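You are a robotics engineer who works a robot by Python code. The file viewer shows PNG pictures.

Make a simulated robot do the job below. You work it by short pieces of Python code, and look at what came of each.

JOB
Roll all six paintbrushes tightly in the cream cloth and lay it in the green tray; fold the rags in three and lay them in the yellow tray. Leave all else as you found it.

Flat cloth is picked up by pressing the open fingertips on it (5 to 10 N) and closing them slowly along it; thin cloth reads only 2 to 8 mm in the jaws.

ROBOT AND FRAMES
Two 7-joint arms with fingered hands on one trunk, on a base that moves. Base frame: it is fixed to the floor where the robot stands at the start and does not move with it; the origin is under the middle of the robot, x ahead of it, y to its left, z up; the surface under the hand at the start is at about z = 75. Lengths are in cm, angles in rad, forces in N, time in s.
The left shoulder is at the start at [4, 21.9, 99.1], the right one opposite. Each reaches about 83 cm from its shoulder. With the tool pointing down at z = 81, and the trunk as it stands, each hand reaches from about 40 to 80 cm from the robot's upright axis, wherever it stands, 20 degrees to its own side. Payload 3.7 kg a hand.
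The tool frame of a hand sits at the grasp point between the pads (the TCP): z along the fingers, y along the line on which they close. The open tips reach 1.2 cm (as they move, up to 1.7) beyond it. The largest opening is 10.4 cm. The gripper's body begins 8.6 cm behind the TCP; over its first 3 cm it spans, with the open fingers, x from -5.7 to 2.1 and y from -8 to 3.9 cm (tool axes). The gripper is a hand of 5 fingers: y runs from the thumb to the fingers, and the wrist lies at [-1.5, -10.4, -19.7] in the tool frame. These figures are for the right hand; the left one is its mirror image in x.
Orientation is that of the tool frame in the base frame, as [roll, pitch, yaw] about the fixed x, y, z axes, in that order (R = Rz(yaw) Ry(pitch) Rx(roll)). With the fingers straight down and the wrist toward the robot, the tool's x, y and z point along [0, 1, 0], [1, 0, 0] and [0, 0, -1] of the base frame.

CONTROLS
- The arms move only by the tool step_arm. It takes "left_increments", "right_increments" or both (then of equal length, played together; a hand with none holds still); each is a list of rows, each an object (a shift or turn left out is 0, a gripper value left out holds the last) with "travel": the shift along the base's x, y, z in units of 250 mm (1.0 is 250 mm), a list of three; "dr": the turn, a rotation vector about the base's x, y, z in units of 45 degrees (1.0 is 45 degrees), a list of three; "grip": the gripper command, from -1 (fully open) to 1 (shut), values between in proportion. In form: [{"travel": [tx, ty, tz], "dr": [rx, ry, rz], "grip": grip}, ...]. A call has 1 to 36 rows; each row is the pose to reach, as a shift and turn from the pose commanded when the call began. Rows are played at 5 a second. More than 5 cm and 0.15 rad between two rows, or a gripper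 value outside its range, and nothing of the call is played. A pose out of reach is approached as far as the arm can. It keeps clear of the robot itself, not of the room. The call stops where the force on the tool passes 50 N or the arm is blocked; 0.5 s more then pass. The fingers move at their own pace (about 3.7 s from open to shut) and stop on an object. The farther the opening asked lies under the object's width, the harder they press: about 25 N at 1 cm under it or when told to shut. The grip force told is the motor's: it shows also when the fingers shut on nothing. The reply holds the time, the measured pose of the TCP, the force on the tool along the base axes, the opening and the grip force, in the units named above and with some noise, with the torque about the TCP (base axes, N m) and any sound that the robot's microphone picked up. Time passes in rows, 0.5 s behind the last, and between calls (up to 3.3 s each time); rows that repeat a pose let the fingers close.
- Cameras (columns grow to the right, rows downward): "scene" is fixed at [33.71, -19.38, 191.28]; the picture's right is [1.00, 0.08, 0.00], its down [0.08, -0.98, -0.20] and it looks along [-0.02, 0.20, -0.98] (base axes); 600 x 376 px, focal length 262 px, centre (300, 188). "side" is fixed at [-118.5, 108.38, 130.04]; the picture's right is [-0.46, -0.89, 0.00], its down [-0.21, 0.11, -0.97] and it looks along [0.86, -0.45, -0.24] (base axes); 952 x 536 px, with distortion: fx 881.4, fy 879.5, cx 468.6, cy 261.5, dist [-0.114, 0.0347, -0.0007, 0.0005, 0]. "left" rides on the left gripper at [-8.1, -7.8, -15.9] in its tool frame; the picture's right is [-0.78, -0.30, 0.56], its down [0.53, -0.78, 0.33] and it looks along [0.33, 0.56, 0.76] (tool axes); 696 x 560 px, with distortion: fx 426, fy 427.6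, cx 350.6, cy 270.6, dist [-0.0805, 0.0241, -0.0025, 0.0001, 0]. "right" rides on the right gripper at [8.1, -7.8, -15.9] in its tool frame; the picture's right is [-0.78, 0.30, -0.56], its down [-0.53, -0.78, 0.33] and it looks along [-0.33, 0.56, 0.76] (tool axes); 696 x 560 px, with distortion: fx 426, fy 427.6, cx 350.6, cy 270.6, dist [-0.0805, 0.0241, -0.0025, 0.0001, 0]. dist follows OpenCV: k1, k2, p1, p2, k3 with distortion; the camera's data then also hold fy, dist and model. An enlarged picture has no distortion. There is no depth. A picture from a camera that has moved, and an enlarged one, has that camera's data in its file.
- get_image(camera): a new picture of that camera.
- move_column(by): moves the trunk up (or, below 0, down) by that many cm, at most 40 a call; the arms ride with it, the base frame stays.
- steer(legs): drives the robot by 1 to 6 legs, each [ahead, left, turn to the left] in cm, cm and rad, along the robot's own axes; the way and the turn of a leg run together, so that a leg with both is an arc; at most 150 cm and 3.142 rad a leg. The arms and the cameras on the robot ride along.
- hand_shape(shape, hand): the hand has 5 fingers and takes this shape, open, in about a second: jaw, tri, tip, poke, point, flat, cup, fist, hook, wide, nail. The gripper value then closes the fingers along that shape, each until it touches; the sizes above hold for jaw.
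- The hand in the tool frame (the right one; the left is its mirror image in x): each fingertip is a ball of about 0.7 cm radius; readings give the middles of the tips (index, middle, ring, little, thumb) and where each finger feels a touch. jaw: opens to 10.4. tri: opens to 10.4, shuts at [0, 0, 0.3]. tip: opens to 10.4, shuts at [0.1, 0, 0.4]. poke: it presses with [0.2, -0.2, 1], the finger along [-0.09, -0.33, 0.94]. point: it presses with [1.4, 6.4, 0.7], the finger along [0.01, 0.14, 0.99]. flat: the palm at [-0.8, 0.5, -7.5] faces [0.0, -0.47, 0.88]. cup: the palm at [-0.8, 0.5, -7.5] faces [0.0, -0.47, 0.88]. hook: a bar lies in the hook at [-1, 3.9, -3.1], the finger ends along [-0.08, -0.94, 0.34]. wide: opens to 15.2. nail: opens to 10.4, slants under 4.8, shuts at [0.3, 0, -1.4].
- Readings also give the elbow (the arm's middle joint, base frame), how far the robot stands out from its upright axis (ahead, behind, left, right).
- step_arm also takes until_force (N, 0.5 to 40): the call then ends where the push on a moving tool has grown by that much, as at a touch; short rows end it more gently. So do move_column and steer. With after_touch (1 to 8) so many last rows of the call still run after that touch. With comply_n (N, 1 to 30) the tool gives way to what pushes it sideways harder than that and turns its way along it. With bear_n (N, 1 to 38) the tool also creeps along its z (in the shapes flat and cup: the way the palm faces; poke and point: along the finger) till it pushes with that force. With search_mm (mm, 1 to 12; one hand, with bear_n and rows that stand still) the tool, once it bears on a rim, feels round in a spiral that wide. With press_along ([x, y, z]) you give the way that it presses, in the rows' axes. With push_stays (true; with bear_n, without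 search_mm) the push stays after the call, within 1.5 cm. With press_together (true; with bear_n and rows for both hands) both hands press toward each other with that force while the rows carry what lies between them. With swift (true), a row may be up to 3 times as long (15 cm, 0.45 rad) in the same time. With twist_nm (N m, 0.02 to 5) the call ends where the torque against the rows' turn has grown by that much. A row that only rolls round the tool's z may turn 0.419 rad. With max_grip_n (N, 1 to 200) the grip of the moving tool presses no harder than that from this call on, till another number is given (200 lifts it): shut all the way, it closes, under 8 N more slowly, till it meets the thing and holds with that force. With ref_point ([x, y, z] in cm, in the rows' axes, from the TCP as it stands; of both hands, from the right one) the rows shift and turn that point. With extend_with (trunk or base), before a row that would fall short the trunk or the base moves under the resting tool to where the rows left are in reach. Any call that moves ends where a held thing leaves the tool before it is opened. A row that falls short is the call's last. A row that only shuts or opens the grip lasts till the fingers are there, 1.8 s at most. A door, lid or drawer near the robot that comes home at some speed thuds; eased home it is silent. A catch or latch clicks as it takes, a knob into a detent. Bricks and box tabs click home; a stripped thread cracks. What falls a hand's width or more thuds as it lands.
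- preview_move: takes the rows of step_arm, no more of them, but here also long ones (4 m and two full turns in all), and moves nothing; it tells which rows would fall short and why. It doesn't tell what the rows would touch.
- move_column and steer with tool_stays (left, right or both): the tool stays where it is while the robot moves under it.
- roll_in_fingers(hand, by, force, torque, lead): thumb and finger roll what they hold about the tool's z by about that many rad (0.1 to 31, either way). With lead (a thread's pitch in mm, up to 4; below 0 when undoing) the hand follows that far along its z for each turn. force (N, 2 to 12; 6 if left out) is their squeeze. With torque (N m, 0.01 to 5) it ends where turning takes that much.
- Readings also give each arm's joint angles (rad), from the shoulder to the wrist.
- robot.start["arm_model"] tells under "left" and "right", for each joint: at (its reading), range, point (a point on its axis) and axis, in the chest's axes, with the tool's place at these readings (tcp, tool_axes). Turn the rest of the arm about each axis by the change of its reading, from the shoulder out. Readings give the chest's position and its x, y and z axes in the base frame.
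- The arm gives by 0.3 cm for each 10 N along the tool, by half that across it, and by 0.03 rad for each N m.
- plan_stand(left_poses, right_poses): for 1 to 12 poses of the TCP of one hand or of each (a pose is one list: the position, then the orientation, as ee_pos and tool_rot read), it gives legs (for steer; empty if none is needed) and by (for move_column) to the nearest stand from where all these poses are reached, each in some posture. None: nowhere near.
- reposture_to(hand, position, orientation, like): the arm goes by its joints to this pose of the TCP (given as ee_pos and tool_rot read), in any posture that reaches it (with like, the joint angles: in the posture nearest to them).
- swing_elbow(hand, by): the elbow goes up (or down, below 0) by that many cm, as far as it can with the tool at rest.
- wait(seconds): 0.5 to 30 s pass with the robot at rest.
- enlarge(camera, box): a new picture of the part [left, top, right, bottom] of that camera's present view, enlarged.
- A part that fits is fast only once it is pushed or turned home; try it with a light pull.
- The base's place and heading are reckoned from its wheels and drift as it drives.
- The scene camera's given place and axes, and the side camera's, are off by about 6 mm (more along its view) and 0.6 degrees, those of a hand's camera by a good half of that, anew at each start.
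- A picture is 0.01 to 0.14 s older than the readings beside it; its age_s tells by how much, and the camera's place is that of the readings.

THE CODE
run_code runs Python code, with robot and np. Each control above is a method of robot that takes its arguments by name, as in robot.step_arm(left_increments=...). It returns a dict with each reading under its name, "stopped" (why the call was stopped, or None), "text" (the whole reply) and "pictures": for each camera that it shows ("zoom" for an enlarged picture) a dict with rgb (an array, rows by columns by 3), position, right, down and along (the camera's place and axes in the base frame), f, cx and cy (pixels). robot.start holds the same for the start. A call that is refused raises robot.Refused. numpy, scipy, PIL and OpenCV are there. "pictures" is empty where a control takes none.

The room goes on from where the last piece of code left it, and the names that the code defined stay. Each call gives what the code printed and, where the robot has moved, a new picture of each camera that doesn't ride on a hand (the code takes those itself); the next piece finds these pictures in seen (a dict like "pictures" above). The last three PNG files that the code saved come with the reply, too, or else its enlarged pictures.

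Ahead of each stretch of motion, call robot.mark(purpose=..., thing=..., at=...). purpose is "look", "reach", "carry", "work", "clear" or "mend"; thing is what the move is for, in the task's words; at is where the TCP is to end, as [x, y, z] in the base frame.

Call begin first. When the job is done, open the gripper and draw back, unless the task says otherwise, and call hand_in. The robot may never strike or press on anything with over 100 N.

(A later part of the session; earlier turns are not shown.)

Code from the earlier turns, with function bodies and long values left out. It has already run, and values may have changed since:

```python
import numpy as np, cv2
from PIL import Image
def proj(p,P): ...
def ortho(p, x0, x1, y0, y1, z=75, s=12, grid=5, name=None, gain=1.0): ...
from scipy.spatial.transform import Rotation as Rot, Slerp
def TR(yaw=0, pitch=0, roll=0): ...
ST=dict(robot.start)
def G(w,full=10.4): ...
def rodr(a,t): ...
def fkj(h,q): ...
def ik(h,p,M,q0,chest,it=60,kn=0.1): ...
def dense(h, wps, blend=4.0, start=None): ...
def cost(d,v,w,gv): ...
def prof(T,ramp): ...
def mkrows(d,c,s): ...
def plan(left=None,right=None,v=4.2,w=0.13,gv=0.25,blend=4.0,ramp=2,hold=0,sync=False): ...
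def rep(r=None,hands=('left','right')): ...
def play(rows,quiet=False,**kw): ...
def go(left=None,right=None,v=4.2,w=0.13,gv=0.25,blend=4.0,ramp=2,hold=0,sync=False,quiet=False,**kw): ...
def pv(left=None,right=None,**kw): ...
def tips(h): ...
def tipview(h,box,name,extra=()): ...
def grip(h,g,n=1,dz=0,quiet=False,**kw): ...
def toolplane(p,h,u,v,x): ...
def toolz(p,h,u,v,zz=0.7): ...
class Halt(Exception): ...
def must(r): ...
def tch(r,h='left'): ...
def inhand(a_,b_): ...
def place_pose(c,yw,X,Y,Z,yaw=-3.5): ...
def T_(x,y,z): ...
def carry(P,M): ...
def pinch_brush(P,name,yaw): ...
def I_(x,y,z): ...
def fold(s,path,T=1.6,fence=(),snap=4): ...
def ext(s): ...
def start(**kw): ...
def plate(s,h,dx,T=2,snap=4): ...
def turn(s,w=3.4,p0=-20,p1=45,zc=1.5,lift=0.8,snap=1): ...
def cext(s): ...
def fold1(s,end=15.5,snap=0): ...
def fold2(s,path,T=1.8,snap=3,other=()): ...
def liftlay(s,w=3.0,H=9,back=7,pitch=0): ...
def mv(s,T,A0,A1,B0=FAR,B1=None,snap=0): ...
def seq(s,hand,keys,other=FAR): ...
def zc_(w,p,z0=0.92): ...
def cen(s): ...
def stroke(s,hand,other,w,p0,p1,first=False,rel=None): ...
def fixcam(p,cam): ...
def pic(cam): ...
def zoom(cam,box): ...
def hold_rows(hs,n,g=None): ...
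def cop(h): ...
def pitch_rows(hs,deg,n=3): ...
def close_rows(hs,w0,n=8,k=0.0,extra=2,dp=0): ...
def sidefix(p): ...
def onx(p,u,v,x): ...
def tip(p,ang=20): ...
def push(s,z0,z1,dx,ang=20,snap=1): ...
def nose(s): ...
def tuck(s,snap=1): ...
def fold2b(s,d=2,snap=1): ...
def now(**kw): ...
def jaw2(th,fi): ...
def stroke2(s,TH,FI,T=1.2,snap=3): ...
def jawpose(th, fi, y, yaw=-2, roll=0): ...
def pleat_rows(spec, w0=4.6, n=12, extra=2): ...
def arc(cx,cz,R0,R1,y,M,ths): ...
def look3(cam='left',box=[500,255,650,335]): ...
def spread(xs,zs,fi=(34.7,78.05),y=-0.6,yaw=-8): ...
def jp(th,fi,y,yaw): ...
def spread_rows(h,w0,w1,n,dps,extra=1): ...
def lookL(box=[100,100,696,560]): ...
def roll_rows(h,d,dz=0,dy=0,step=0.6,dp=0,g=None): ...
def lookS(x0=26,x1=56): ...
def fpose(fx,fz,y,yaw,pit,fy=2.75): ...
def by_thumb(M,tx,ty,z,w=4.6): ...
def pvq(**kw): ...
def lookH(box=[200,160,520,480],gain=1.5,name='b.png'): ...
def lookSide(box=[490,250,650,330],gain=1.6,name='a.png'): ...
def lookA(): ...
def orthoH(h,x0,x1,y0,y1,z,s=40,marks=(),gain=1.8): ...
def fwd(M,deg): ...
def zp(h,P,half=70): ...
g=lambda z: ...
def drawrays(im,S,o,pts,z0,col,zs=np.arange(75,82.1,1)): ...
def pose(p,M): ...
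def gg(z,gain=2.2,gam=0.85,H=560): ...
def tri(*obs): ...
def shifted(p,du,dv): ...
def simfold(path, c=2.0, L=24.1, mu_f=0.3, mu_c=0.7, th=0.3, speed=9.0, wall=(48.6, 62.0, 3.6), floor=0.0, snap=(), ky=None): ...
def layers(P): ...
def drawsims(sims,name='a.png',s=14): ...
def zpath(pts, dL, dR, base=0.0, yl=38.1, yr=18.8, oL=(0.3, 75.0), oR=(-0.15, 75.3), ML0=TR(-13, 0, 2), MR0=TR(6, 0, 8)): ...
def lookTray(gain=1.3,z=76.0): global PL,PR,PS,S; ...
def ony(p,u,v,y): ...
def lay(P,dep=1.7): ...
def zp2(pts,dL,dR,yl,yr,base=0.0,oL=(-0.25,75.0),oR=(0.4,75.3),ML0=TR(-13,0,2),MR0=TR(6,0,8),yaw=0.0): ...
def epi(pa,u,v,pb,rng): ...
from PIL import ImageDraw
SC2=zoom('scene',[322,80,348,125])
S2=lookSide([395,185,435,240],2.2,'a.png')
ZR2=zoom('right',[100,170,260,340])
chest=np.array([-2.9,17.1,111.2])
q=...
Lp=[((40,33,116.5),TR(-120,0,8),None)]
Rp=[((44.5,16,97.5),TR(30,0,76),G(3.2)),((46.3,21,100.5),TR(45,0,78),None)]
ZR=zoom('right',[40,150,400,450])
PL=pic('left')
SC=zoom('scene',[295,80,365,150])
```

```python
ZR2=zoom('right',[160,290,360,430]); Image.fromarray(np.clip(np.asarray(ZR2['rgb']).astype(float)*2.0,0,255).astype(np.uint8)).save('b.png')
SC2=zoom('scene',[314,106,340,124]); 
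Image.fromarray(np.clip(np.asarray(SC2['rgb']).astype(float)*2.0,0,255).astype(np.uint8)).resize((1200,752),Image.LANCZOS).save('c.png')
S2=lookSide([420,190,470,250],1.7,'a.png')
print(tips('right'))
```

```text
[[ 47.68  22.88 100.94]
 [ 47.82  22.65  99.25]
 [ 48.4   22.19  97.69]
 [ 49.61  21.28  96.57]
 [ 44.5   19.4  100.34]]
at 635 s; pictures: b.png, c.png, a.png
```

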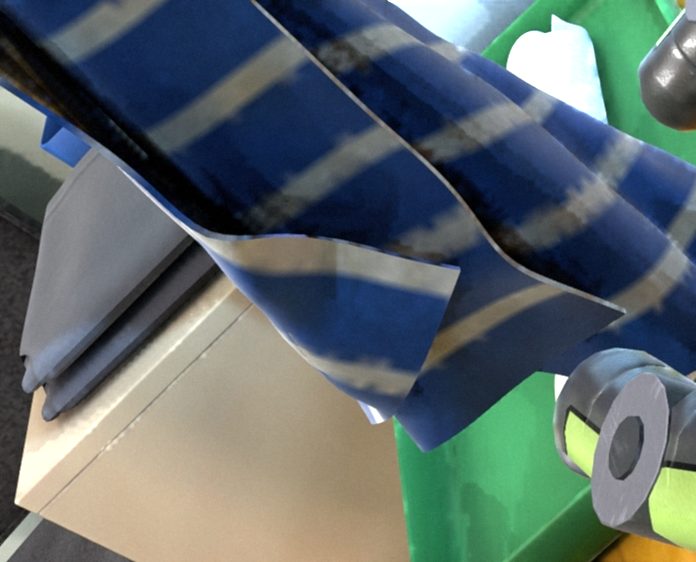

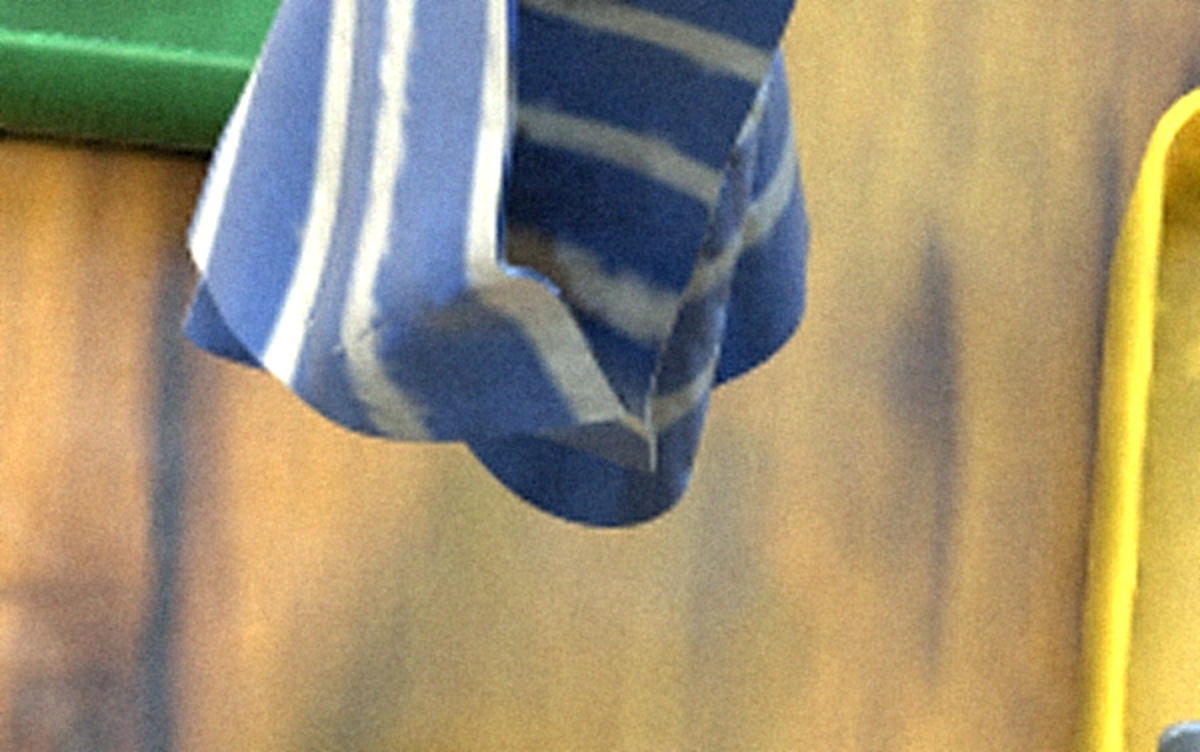

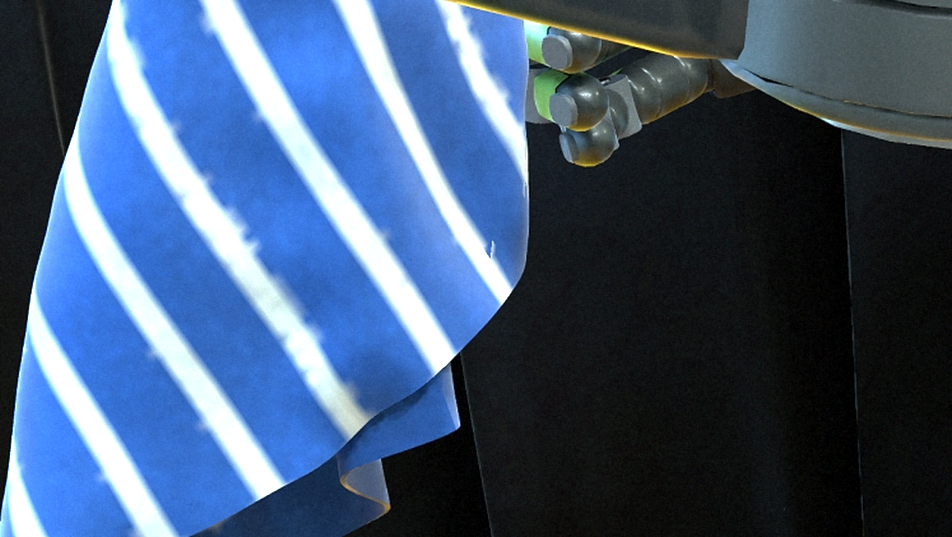

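```python
for n,a,b in [('C',(627,412),(459,268)),('bend',(505,265),(205,232)),('e2',(556,290),(315,236)),('s2',(415,438),(410,385)),('s2b',(352,340),(300,355)),('B',(654,470),(626,313))]:
    print(n,tri((SC2,a[0]/2,a[1]/2),(ZR2,*b)))
# offset of the scene camera against the told right fingertips
T=tips('right'); print(proj(SC,T)*2)
im=Image.fromarray(np.clip(np.asarray(SC['rgb']).astype(float)*1.6,0,255).astype(np.uint8)).resize((1200,752),Image.LANCZOS); dr=ImageDraw.Draw(im)
for w in proj(SC,T)*2: dr.ellipse([w[0]-4,w[1]-4,w[0]+4,w[1]+4],fill='red')
im.crop((560,420,1060,752)).resize((1000,664)).save('c.png')
print(proj(shifted(S2,-2,1.5),T))
```

```text
C (array([40.83, 29.04, 97.51]), array([0.21, 0.21]))
bend (array([ 38.97,  28.38, 102.14]), array([0.2, 0.2]))
e2 (array([ 39.7 ,  29.16, 100.17]), array([0.2, 0.2]))
s2 (array([38.29, 29.05, 96.38]), array([0.16, 0.16]))
s2b (array([37.42, 29.25, 98.49]), array([0.24, 0.24]))
B (array([41.55, 30.77, 92.62]), array([0.17, 0.17]))
[[780.71 517.76]
 [775.8  544.6 ]
 [784.18 575.97]
 [811.19 614.92]
 [680.65 612.33]]
[[570.72 -17.97]
 [576.6   50.42]
 [582.28 109.03]
 [592.78 144.01]
 [761.47  15.08]]
at 635 s; pictures: c.png
```

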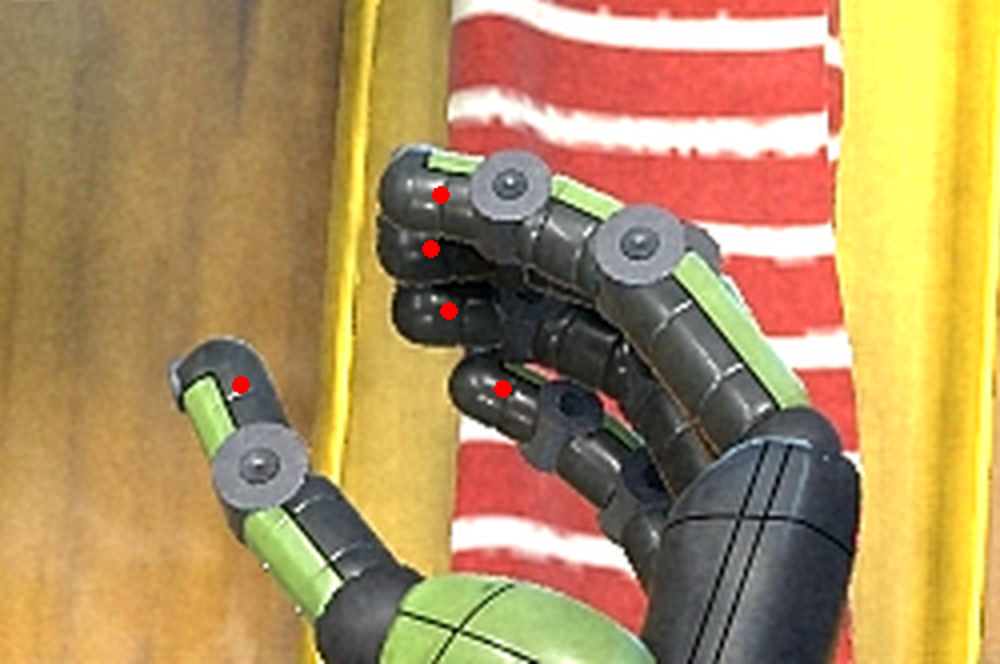

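```python
def shS(p,du,dv):
    q=dict(p); k=p['f']/262.; q['cx']=p['cx']+du*k; q['cy']=p['cy']+dv*k; return q
SCs=shS(SC2,-1.1,-0.3); pts={}
for n,a,b in [('C',(627,412),(459,268)),('bend',(505,265),(205,232)),('e2',(556,290),(315,236)),('s2',(415,438),(410,385)),('s2b',(352,340),(300,355)),('B',(654,470),(626,313)),
              ('b10',(652,420),(562,288)),('b9',(672,320),(472,212)),('b8',(714,195),(387,128)),('b7',(765,75),(300,45)),('b8in',(520,120),(262,212)),('b7in',(530,5),(160,138))]:
    X,e=tri((SCs,a[0]/2,a[1]/2),(ZR2,*b)); pts[n]=X
    c=np.array([40.5,33,0]); Xr=Rot.from_euler('z',-25,degrees=True).apply(X-c)+c
    print(n,X,e,Xr.round(1))
```

```text
C [41.12 28.7  97.82] [0.06 0.06] [39.2 28.8 97.8]
bend [ 39.25  28.09 102.34] [0.06 0.06] [ 37.3  29.1 102.3]
e2 [ 39.99  28.84 100.41] [0.06 0.06] [ 38.3  29.4 100.4]
s2 [38.61 28.69 96.71] [0.03 0.03] [37.  29.9 96.7]
s2b [37.74 28.92 98.76] [0.11 0.11] [36.3 30.5 98.8]
B [41.84 30.35 93.05] [0.02 0.02] [40.6 30.  93. ]
b10 [41.6  30.04 94.93] [0.02 0.02] [40.2 29.9 94.9]
b9 [41.65 30.04 97.69] [0.12 0.12] [40.3 29.8 97.7]
b8 [ 41.87  30.39 100.16] [0.14 0.14] [ 40.6  30.1 100.2]
b7 [ 42.13  30.6  102.56] [0.1 0.1] [ 41.   30.1 102.6]
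b8in [ 39.23  30.61 100.83] [0.15 0.15] [ 38.3  31.4 100.8]
b7in [ 39.18  30.77 103.26] [0.06 0.06] [ 38.4  31.5 103.3]
at 635 s; pictures: none, as the robot has not moved
```

```python
MR=TR(48,0,72); pR=np.array([38.6,28.75,99.8])
Rp=[((41.8,25.2,103.8),MR,G(2.8)),((39.6,28.3,103.2),MR,None),((38.9,28.8,101.5),MR,None),(pR,MR,None)]
s=pvq(right=Rp); print(s)
if 'every row' in s:
    go(right=Rp,v=1.6,blend=1.2,hold=1)
    ZR2=zoom('right',[130,210,410,440]); Image.fromarray(np.clip(np.asarray(ZR2['rgb']).astype(float)*2.0,0,255).astype(np.uint8)).save('b.png')
    SC2=zoom('scene',[312,104,344,126]); 
    Image.fromarray(np.clip(np.asarray(SC2['rgb']).astype(float)*2.0,0,255).astype(np.uint8)).resize((1200,752),Image.LANCZOS).save('c.png')
    S2=lookSide([420,190,470,250],1.7,'a.png')
```

```text
6 rows: every row is in reach
  | right joints allow a turn about the tool's z of: [2.269, -0.175]
right t 638.0 p [38.53 28.74 99.74] ypr [47.9  0.5 71.9] F [0.2, -0.4, -0.1] w 2.88 gf 0.1 q [ 1.    0.31 -0.92  1.52 -1.19  1.01 -2.7 ] el [ 27. -13.  96.]
at 638 s; pictures: scene, side, b.png, c.png, a.png
```

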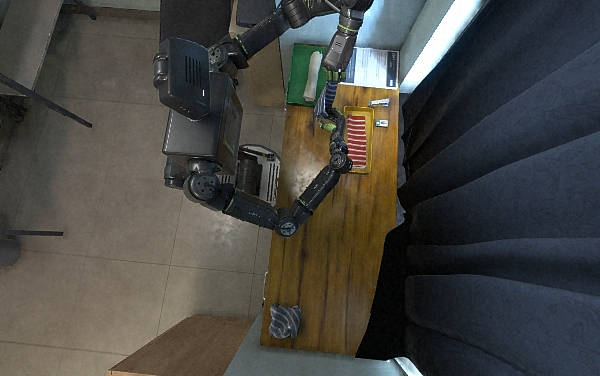

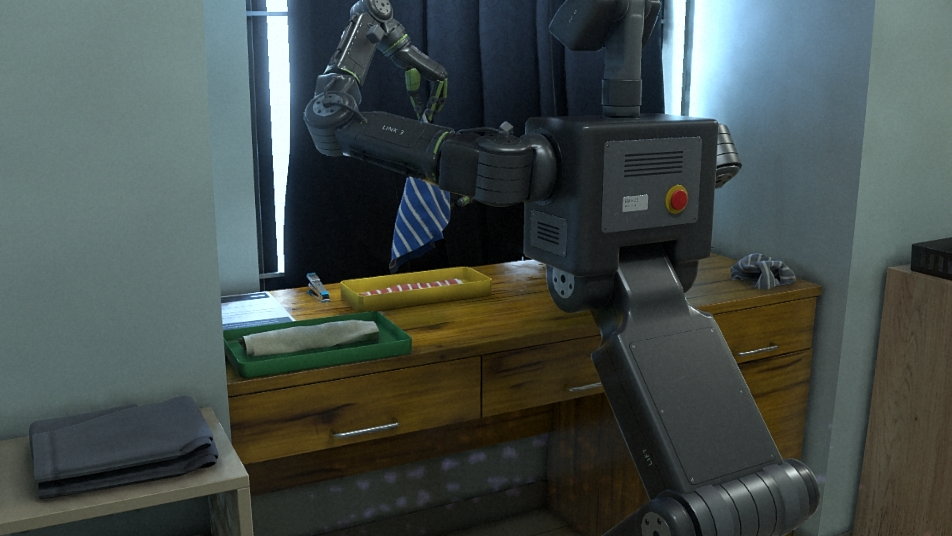

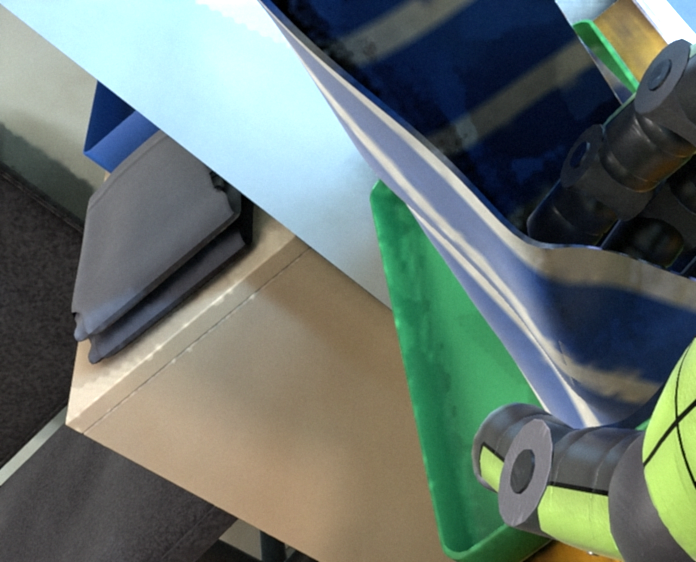

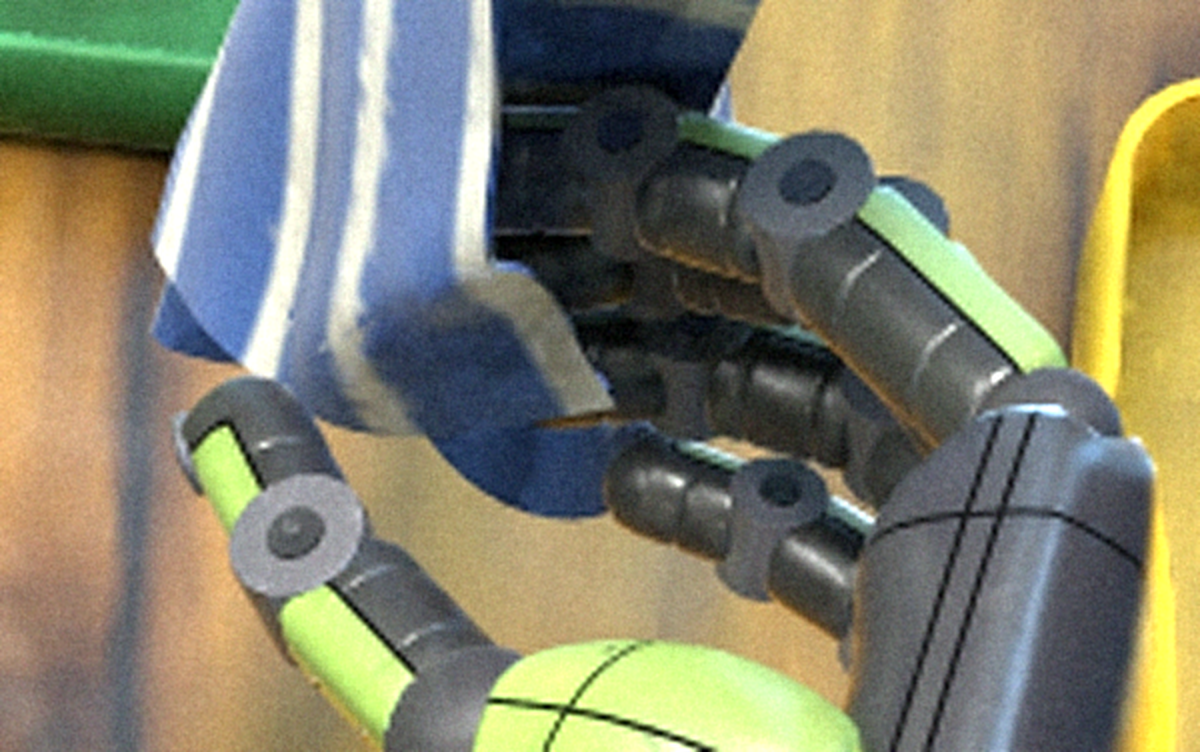

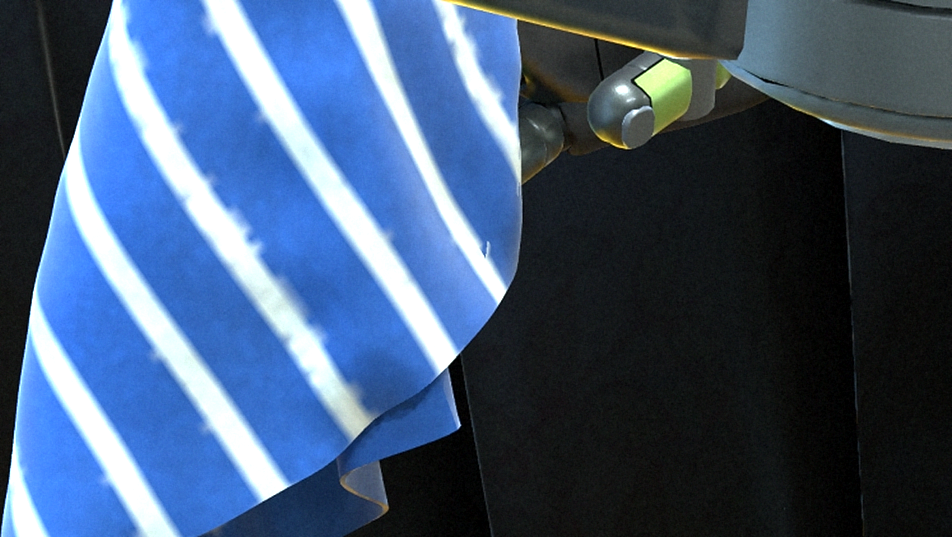

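```python
go(right=[(pR,MR,1.0)],gv=0.25,hold=3,max_grip_n=15)
ZR2=zoom('right',[130,210,410,440]); Image.fromarray(np.clip(np.asarray(ZR2['rgb']).astype(float)*2.0,0,255).astype(np.uint8)).save('b.png')
SC2=zoom('scene',[312,104,344,126]); 
Image.fromarray(np.clip(np.asarray(SC2['rgb']).astype(float)*2.0,0,255).astype(np.uint8)).resize((1200,752),Image.LANCZOS).save('c.png')
Lp=[((41.5,36,113),TR(-70,0,6),None),((44,38,108),TR(-12,0,2),None)]
Rp=[((41,23.5,103),TR(30,0,46),None),((43.5,20.3,108.2),TR(8,0,10),None)]
print(pvq(left=Lp,right=Rp))
```

```text
| right joints allow a turn about the tool's z of: [2.269, -0.175]
right t 640.2 p [38.58 28.79 99.83] ypr [47.9 -0.1 71.9] F [0.1, -0.5, -0.4] w 0.0 gf 14.4 q [ 1.    0.3  -0.92  1.52 -1.19  1.01 -2.71] el [ 27. -13.  96.]
17 rows: every row is in reach
at 641 s; pictures: scene, side, b.png, c.png
```

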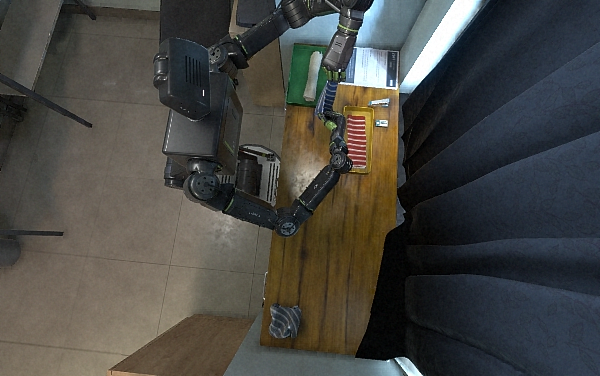

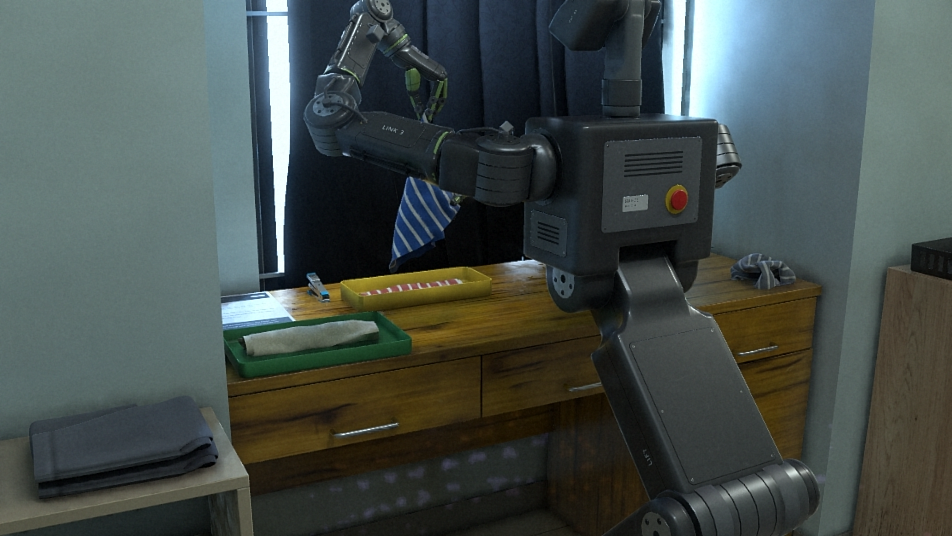

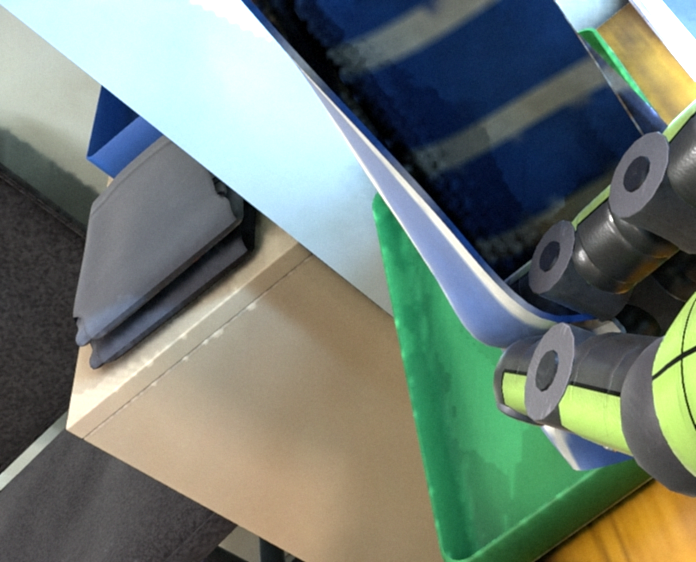

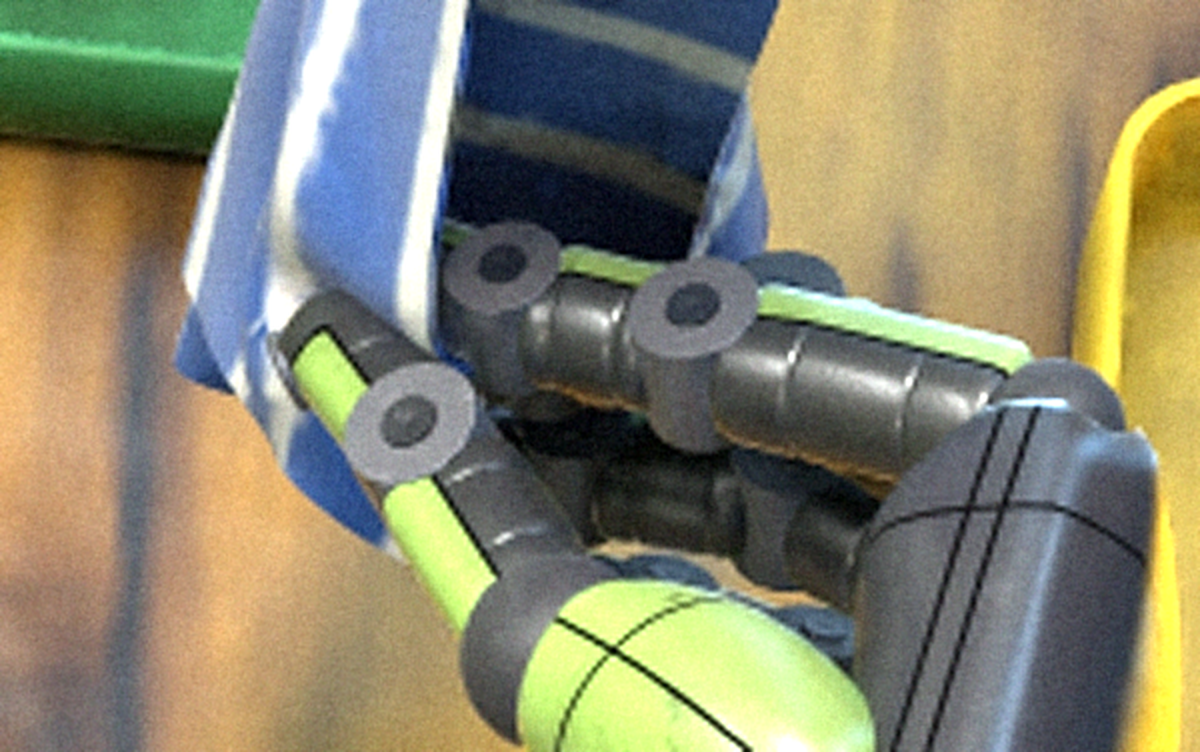

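```python
Rp=[((41,23.5,103),TR(30,0,46),None),((43.5,19.8,108.2),TR(8,0,10),None)]
robot.mark(purpose='work',thing='blue rag, spread between the hands',at=[44,38,108])
go(left=Lp,right=Rp,v=3,w=0.12,sync=True,hold=4)
S=lookSide([370,130,530,300],1.7,'a.png')
PL=pic('left'); PR=pic('right')
Image.fromarray(np.clip(np.hstack([PL['rgb'],PR['rgb']]).astype(float)*1.5,0,255).astype(np.uint8)).save('b.png')
SC=zoom('scene',[290,70,390,170])
Image.fromarray(np.clip(np.asarray(SC['rgb']).astype(float)*1.5,0,255).astype(np.uint8)).resize((1200,752),Image.LANCZOS).save('c.png')
```

```text
| left joints allow a turn about the tool's z of: [2.618, -2.618]
  | right joints allow a turn about the tool's z of: [1.92, -0.873]
left t 645.1 p [ 44.01  38.   108.06] ypr [-12.4   0.    2.1] F [0.0, -0.5, 0.4] w 0.0 gf 15.2 q [ 1.82  0.97 -1.29  1.98  1.41 -1.53  0.78] el [ 20.  64. 117.]
right t 645.1 p [ 43.5   19.83 108.2 ] ypr [ 8.4  0.1 10. ] F [0.2, -0.1, 0.2] w 0.0 gf 15.6 q [ 1.78  0.36 -1.27  1.81 -1.88  1.57 -1.8 ] el [ 30. -14. 118.]
at 646 s; pictures: scene, side, a.png, b.png, c.png
```

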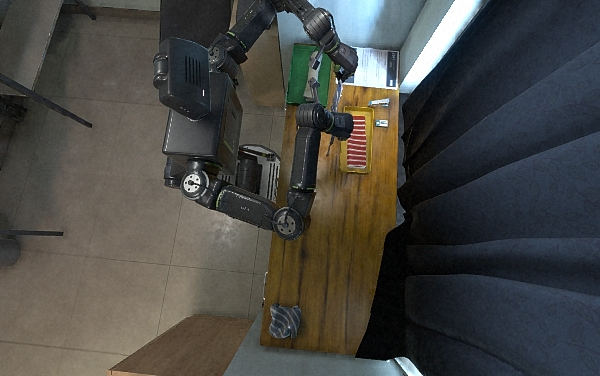

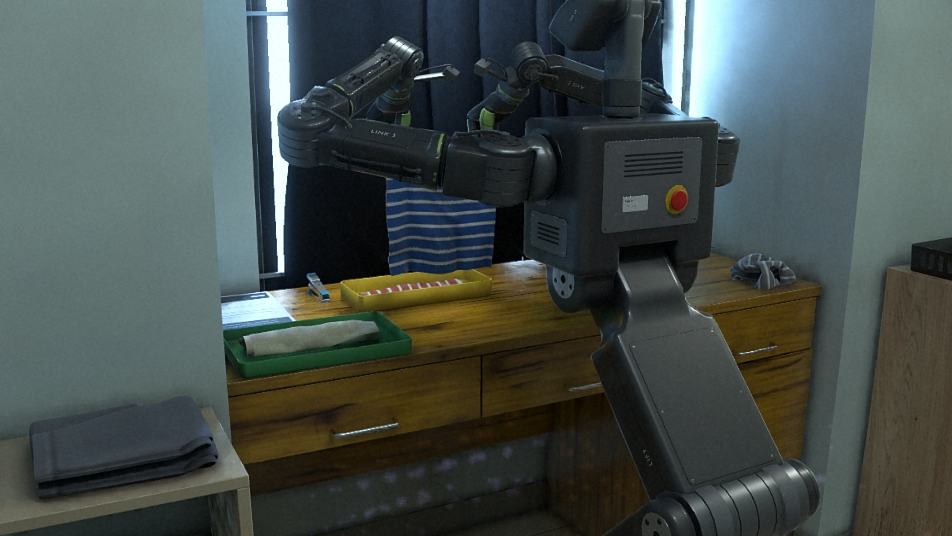

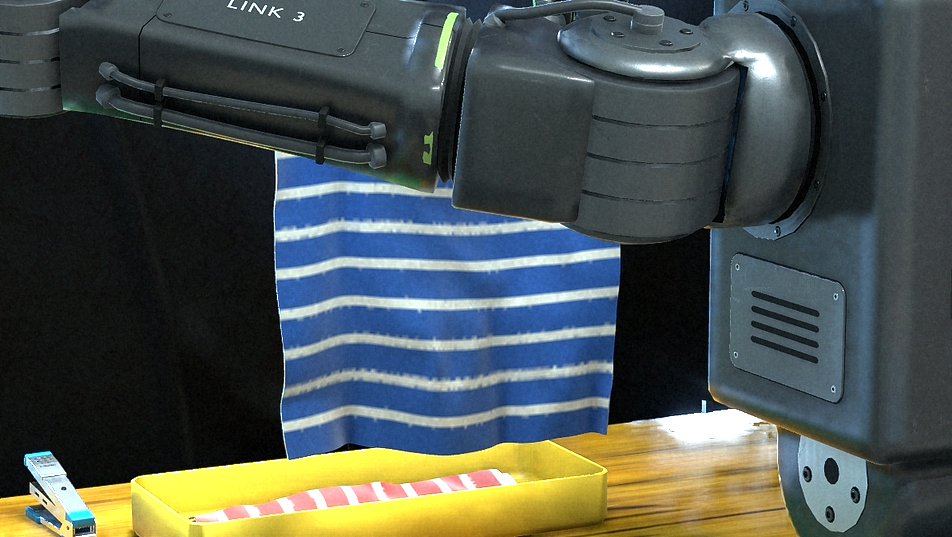

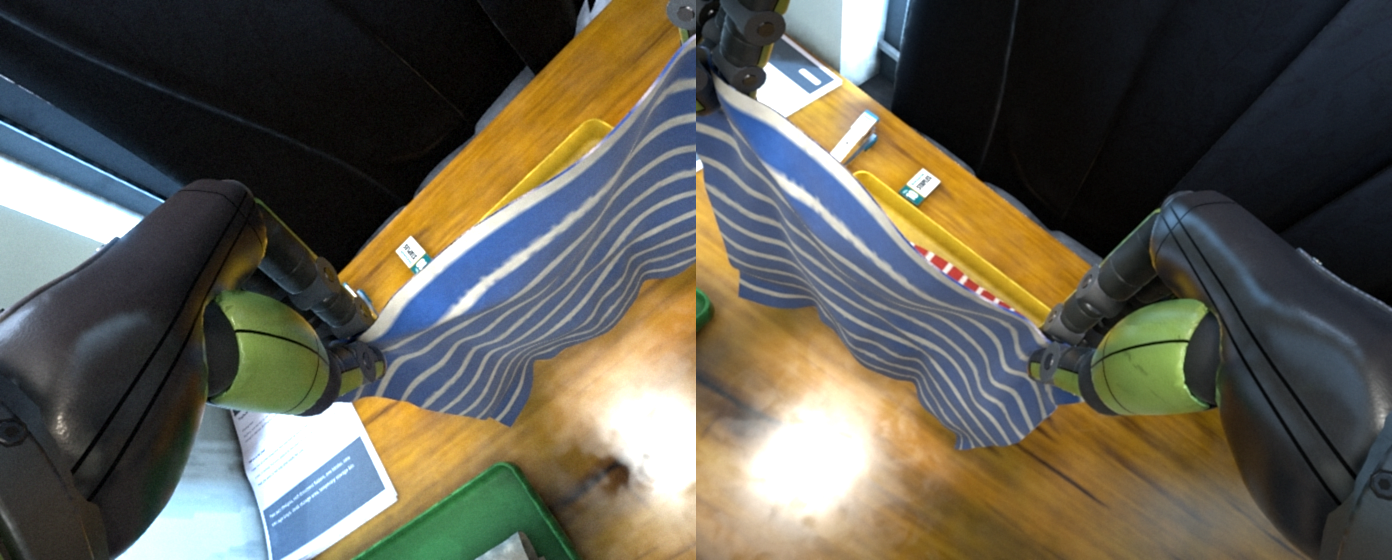

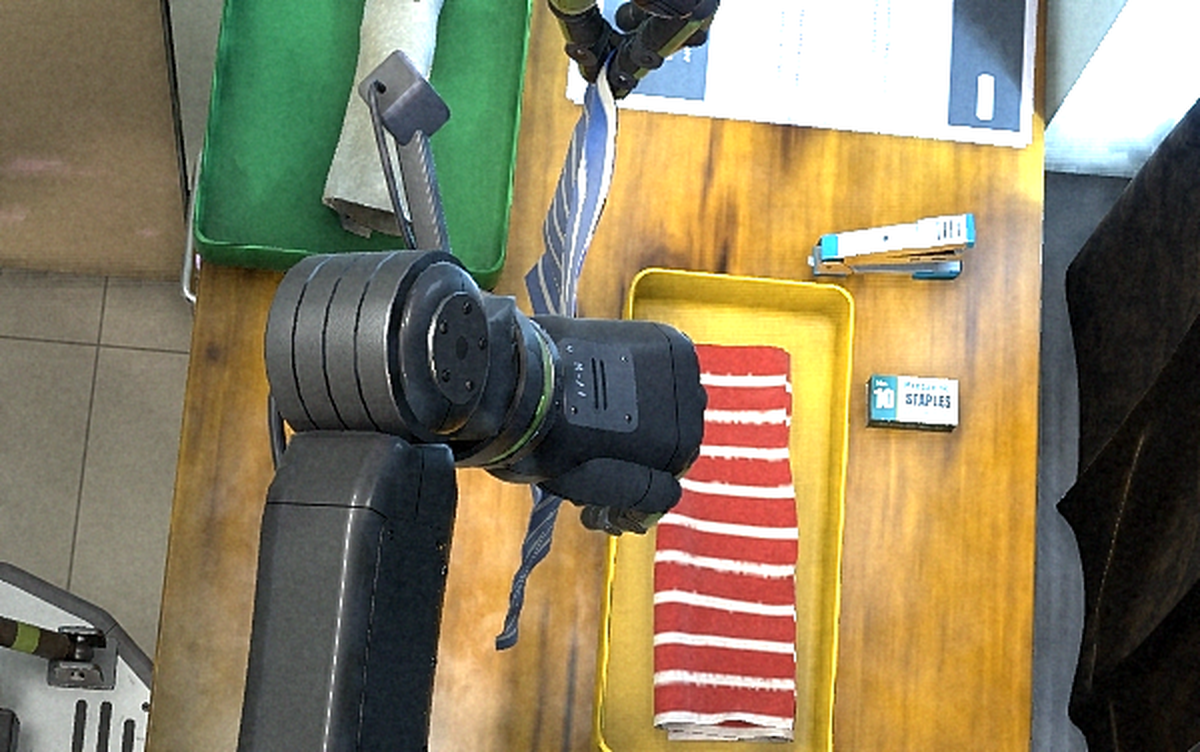

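```python
print('hemL',tri((shifted(S,-3,-1),288,459),(PL,511,427)),tri((shifted(S,-2,1.5),288,459),(PR,43,297)))
print('hemR',tri((shifted(S,-2,1.5),607,433),(PR,263,449)),tri((SC,250,324),(PR,263,449)))
print('top mid',tri((PL,570,170),(PR,178,178)))
ZL=zoom('left',[300,230,480,420]); ZR=zoom('right',[250,260,430,440])
Image.fromarray(np.clip(np.hstack([ZL['rgb'],ZR['rgb']]).astype(float)*1.8,0,255).astype(np.uint8)).save('b.png')
```

```text
hemL (array([41.95, 40.3 , 84.37]), array([0.32, 0.32])) (array([42.48, 40.47, 84.82]), array([0.16, 0.16]))
hemR (array([42.1 , 17.05, 84.02]), array([0.02, 0.02])) (array([42.15, 17.14, 84.31]), array([0.1, 0.1]))
top mid (array([ 40.55,  28.44, 114.15]), array([0.93, 0.93]))
at 646 s; pictures: b.png
```

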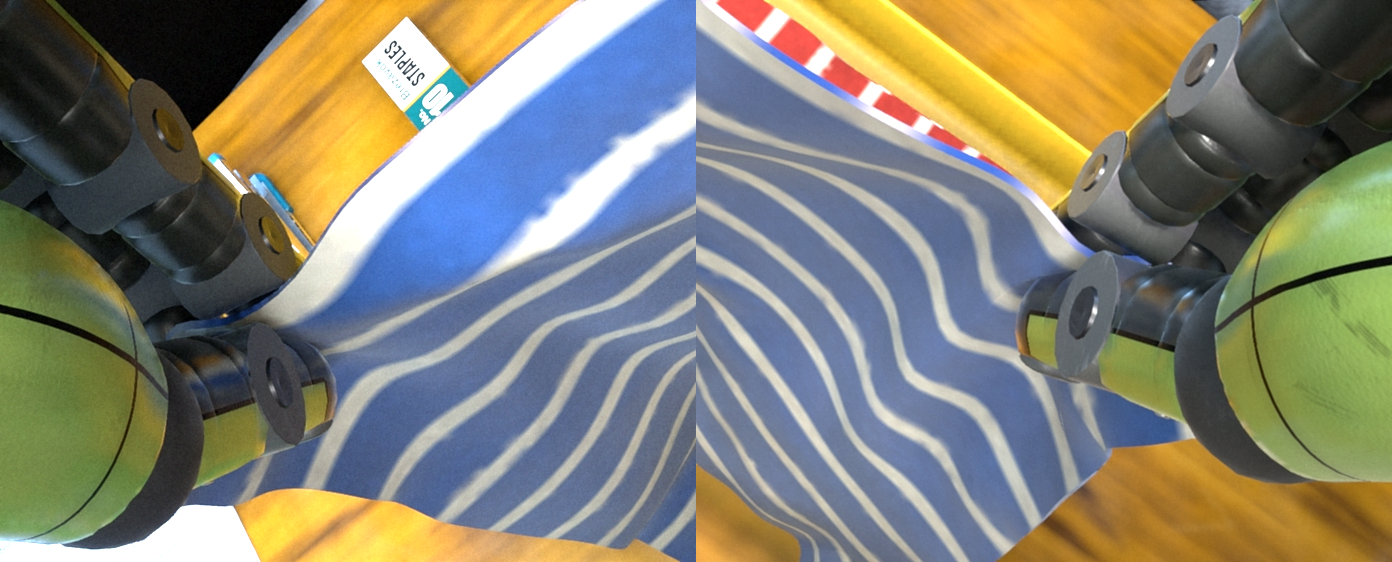

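```python
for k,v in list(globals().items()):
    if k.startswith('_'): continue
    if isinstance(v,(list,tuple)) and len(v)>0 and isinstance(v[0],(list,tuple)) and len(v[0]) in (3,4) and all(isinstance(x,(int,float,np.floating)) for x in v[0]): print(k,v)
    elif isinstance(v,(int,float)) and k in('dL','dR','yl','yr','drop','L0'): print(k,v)
PS=zoom('scene',[325,95,395,185]); c=ortho(PS,45,66,10,48,z=76.2,s=24,grid=2,gain=1.1); Image.fromarray(c).save('c.png')
S3=lookSide([350,262,480,312],1.5,'a.png')
```

```text
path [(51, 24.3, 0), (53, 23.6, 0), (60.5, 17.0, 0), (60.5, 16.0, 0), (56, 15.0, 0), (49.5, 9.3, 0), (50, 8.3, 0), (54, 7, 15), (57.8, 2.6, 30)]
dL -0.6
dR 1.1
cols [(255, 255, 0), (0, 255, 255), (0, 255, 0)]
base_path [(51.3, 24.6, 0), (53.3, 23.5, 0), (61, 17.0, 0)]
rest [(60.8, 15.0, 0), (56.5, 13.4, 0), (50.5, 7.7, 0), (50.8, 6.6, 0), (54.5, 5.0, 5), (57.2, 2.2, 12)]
at 646 s; pictures: c.png, a.png
```

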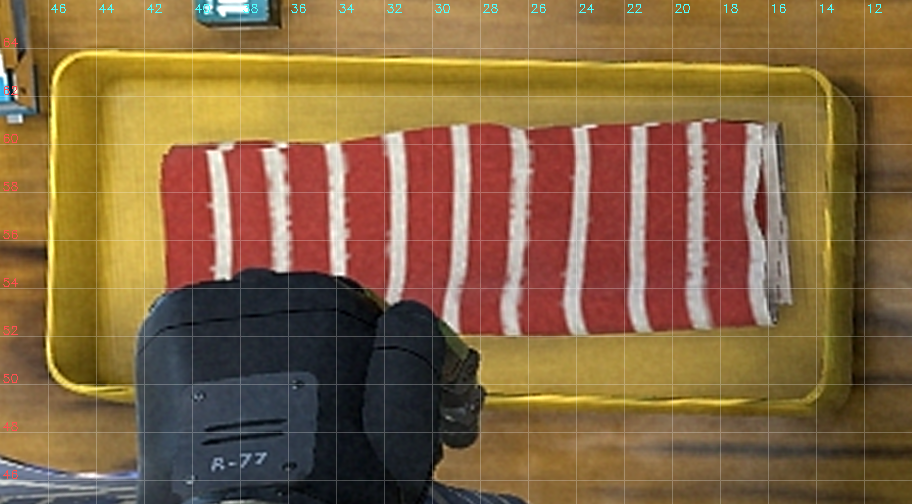

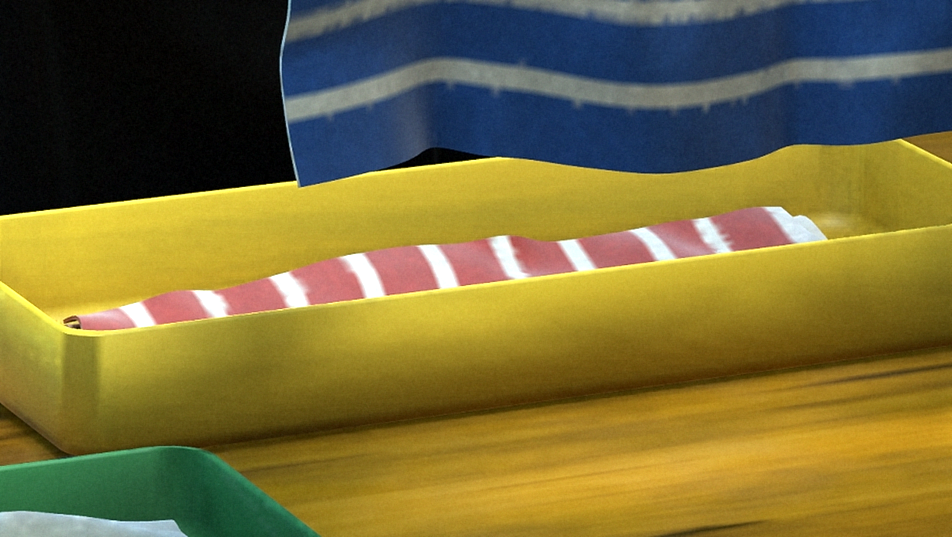

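```python
import time
t0=time.time()
P1=[(52.3,24.0,0),(54.3,22.9,0),(61.3,16.4,0),(61,14.6,0),(56.8,13.0,0),(51.0,7.3,0),(51.2,6.4,0),(54.7,4.9,5),(58,2.2,12)]
P2=[(52.3,24.0,0),(54.3,22.9,0),(61.3,16.4,0),(61,14.6,0),(56.8,13.0,0),(51.3,7.8,0),(51.3,6.6,0),(54.7,5.2,5),(58.2,2.2,12)]
sims=[]
for pth,c in [(P1,1.6),(P1,2.0),(P2,2.0)]:
    sn=simfold(pth,c=c,L=23.5,mu_f=0.7,wall=(49.3,62.8,2.3),snap=(2,3,5,6,7))
    print(c,lay(sn[-1],1.3),round(time.time()-t0)); sims.append((sn,np.array(pth)[:,:2]))
drawsims(sims)
```

```text
1.6 e0 52.1 f1 60.6 f2 53.2 | s 8.8 8.1 7.9 | hmax 1.8 1
2.0 e0 50.1 f1 60.3 f2 53.9 | s 11.0 7.3 6.4 | hmax 1.9 2
2.0 e0 50.1 f1 60.5 f2 54.1 | s 11.0 7.3 6.4 | hmax 1.9 3
at 646 s; pictures: a.png
```

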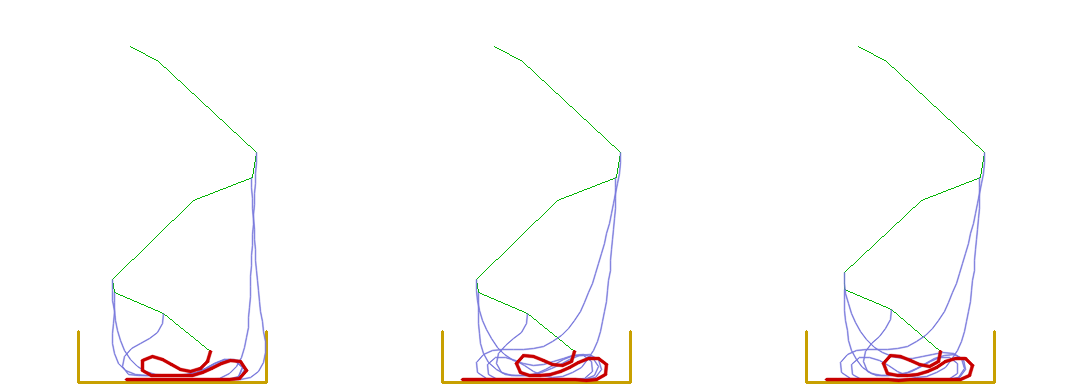

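```python
PRd=[(51.6,25.5,0),(52.4,24.6,0),(54.4,23.5,0),(61,17,0),(60.6,15,0),(56.5,13.4,0),(50.6,7.6,0),(50.8,6.6,0),(54.3,5.1,5),(57.4,2.7,14)]
PRd=[(x,h-0.4,p) for x,h,p in PRd]
for L_ in (22.3,23.0,23.7):
    for c in (1.2,1.5,1.8):
        sn=simfold(PRd,c=c,L=L_,mu_f=0.4,wall=(48.6,62,3.6)); print(L_,c,lay(sn[-1],24.7-L_))
```

```text
22.3 1.2 e0 53.2 f1 60.5 f2 52.5 | s 7.7 8.4 8.7 | hmax 1.5
22.3 1.5 e0 53.2 f1 60.5 f2 52.7 | s 7.7 8.4 8.7 | hmax 1.7
22.3 1.8 e0 53.1 f1 60.4 f2 52.8 | s 7.7 9.1 8.0 | hmax 1.9
23.0 1.2 e0 52.3 f1 60.2 f2 52.5 | s 8.6 7.9 8.2 | hmax 1.5
23.0 1.5 e0 52.2 f1 60.1 f2 52.6 | s 8.6 7.9 8.2 | hmax 1.7
23.0 1.8 e0 52.2 f1 60.2 f2 52.7 | s 8.6 8.6 7.4 | hmax 1.9
23.7 1.2 e0 51.0 f1 60.0 f2 52.5 | s 9.6 8.1 6.9 | hmax 1.4
23.7 1.5 e0 51.0 f1 59.8 f2 52.6 | s 9.6 8.1 6.9 | hmax 1.7
23.7 1.8 e0 51.4 f1 60.2 f2 52.7 | s 9.6 8.1 6.9 | hmax 1.8
at 646 s; pictures: none, as the robot has not moved
```

```python
sims=[]
C=[[(52.6,24.0,0),(54.2,22.9,0),(61.0,16.6,0),(60.8,14.8,0),(56.6,13.2,0),(50.4,7.4,0),(50.6,6.4,0),(54.2,4.9,5),(57.8,2.4,12)],
   [(52.6,24.0,0),(54.2,22.9,0),(61.0,16.6,0),(60.8,15.0,0),(56.4,13.4,0),(50.2,7.6,0),(50.3,6.4,0),(54.0,4.9,5),(57.6,2.4,12)],
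   [(52.6,24.0,0),(54.2,22.9,0),(61.0,16.6,0),(60.8,15.0,0),(56.4,13.2,0),(50.2,7.2,0),(50.3,6.0,0),(54.0,4.4,5),(57.4,2.2,12)]]
for pth in C:
    for c,L_ in((1.4,23.5),(1.2,23.2),(1.6,23.8)):
        sn=simfold(pth,c=c,L=L_,mu_f=0.7,wall=(49.3,62.8,2.3),snap=(2,3,5,6,7))
        print(c,L_,lay(sn[-1],24.7-L_))
        if c==1.4: sims.append((sn,np.array(pth)[:,:2]))
    print()
drawsims(sims)
```

```text
1.4 23.5 e0 51.4 f1 60.0 f2 52.7 | s 8.8 8.1 7.8 | hmax 1.6
1.2 23.2 e0 51.8 f1 60.1 f2 52.6 | s 8.7 8.0 8.0 | hmax 1.5
1.6 23.8 e0 52.4 f1 60.5 f2 52.8 | s 8.2 8.9 7.6 | hmax 1.7

1.4 23.5 e0 51.4 f1 59.8 f2 52.4 | s 8.8 8.1 7.8 | hmax 1.6
1.2 23.2 e0 51.9 f1 59.8 f2 52.3 | s 8.0 8.7 8.0 | hmax 1.5
1.6 23.8 e0 52.4 f1 60.4 f2 52.5 | s 8.2 8.9 7.6 | hmax 1.7

1.4 23.5 e0 51.4 f1 60.0 f2 52.5 | s 8.8 8.1 7.8 | hmax 1.7
1.2 23.2 e0 51.8 f1 60.0 f2 52.3 | s 8.7 8.0 8.0 | hmax 1.5
1.6 23.8 e0 52.4 f1 60.5 f2 52.6 | s 8.2 9.7 6.8 | hmax 1.8
at 646 s; pictures: a.png
```

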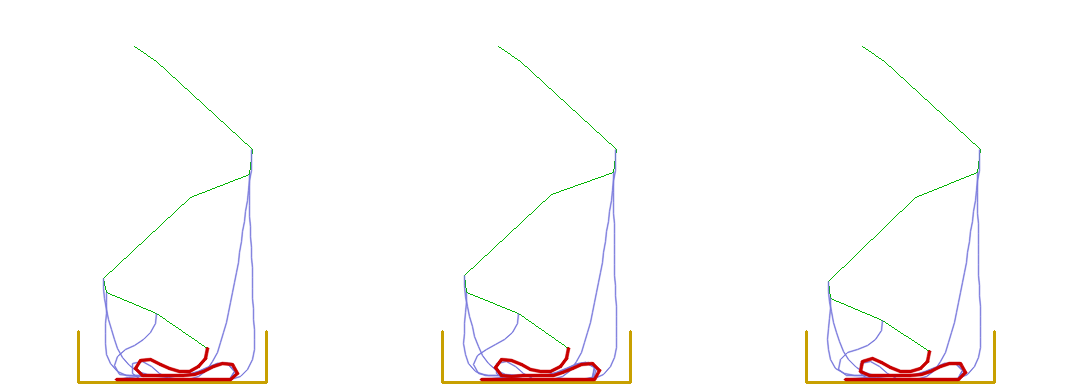

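```python
dL,dR=-0.15,0.25; yl,yr=37.6,18.85; BASE=1.7
Lp,Rp=zp2([(49.5,29,0,1),(53,27.2,0,1),(53,24.8,0,1)],dL,dR,yl,yr,base=BASE,MR0=TR(7,0,9))
print(pvq(left=Lp,right=Rp))
robot.mark(purpose='carry',thing='blue rag to the yellow tray',at=Lp[-1][0].round(1).tolist())
go(left=Lp,right=Rp,v=1.8,sync=True,hold=4,blend=2)
lookTray(z=76.6)
```

```text
6 rows: every row is in reach
  | left joints allow a turn about the tool's z of: [1.92, -2.443]
  | right joints allow a turn about the tool's z of: [1.571, -0.698]
left t 649.0 p [ 52.76  37.6  101.32] ypr [-12.9   0.1   1.9] F [0.0, -0.2, 0.4] w 0.0 gf 15.2 q [ 1.66  0.86 -1.38  1.73  1.25 -1.33  0.66] el [ 23.  62. 114.]
right t 649.0 p [ 53.41  18.88 102.07] ypr [7.  0.  9.2] F [0.3, 0.0, 0.4] w 0.0 gf 15.1 q [ 1.66  0.32 -1.37  1.52 -2.    1.37 -2.  ] el [ 31. -13. 115.]
at 650 s; pictures: scene, side, a.png, c.png, b.png
```

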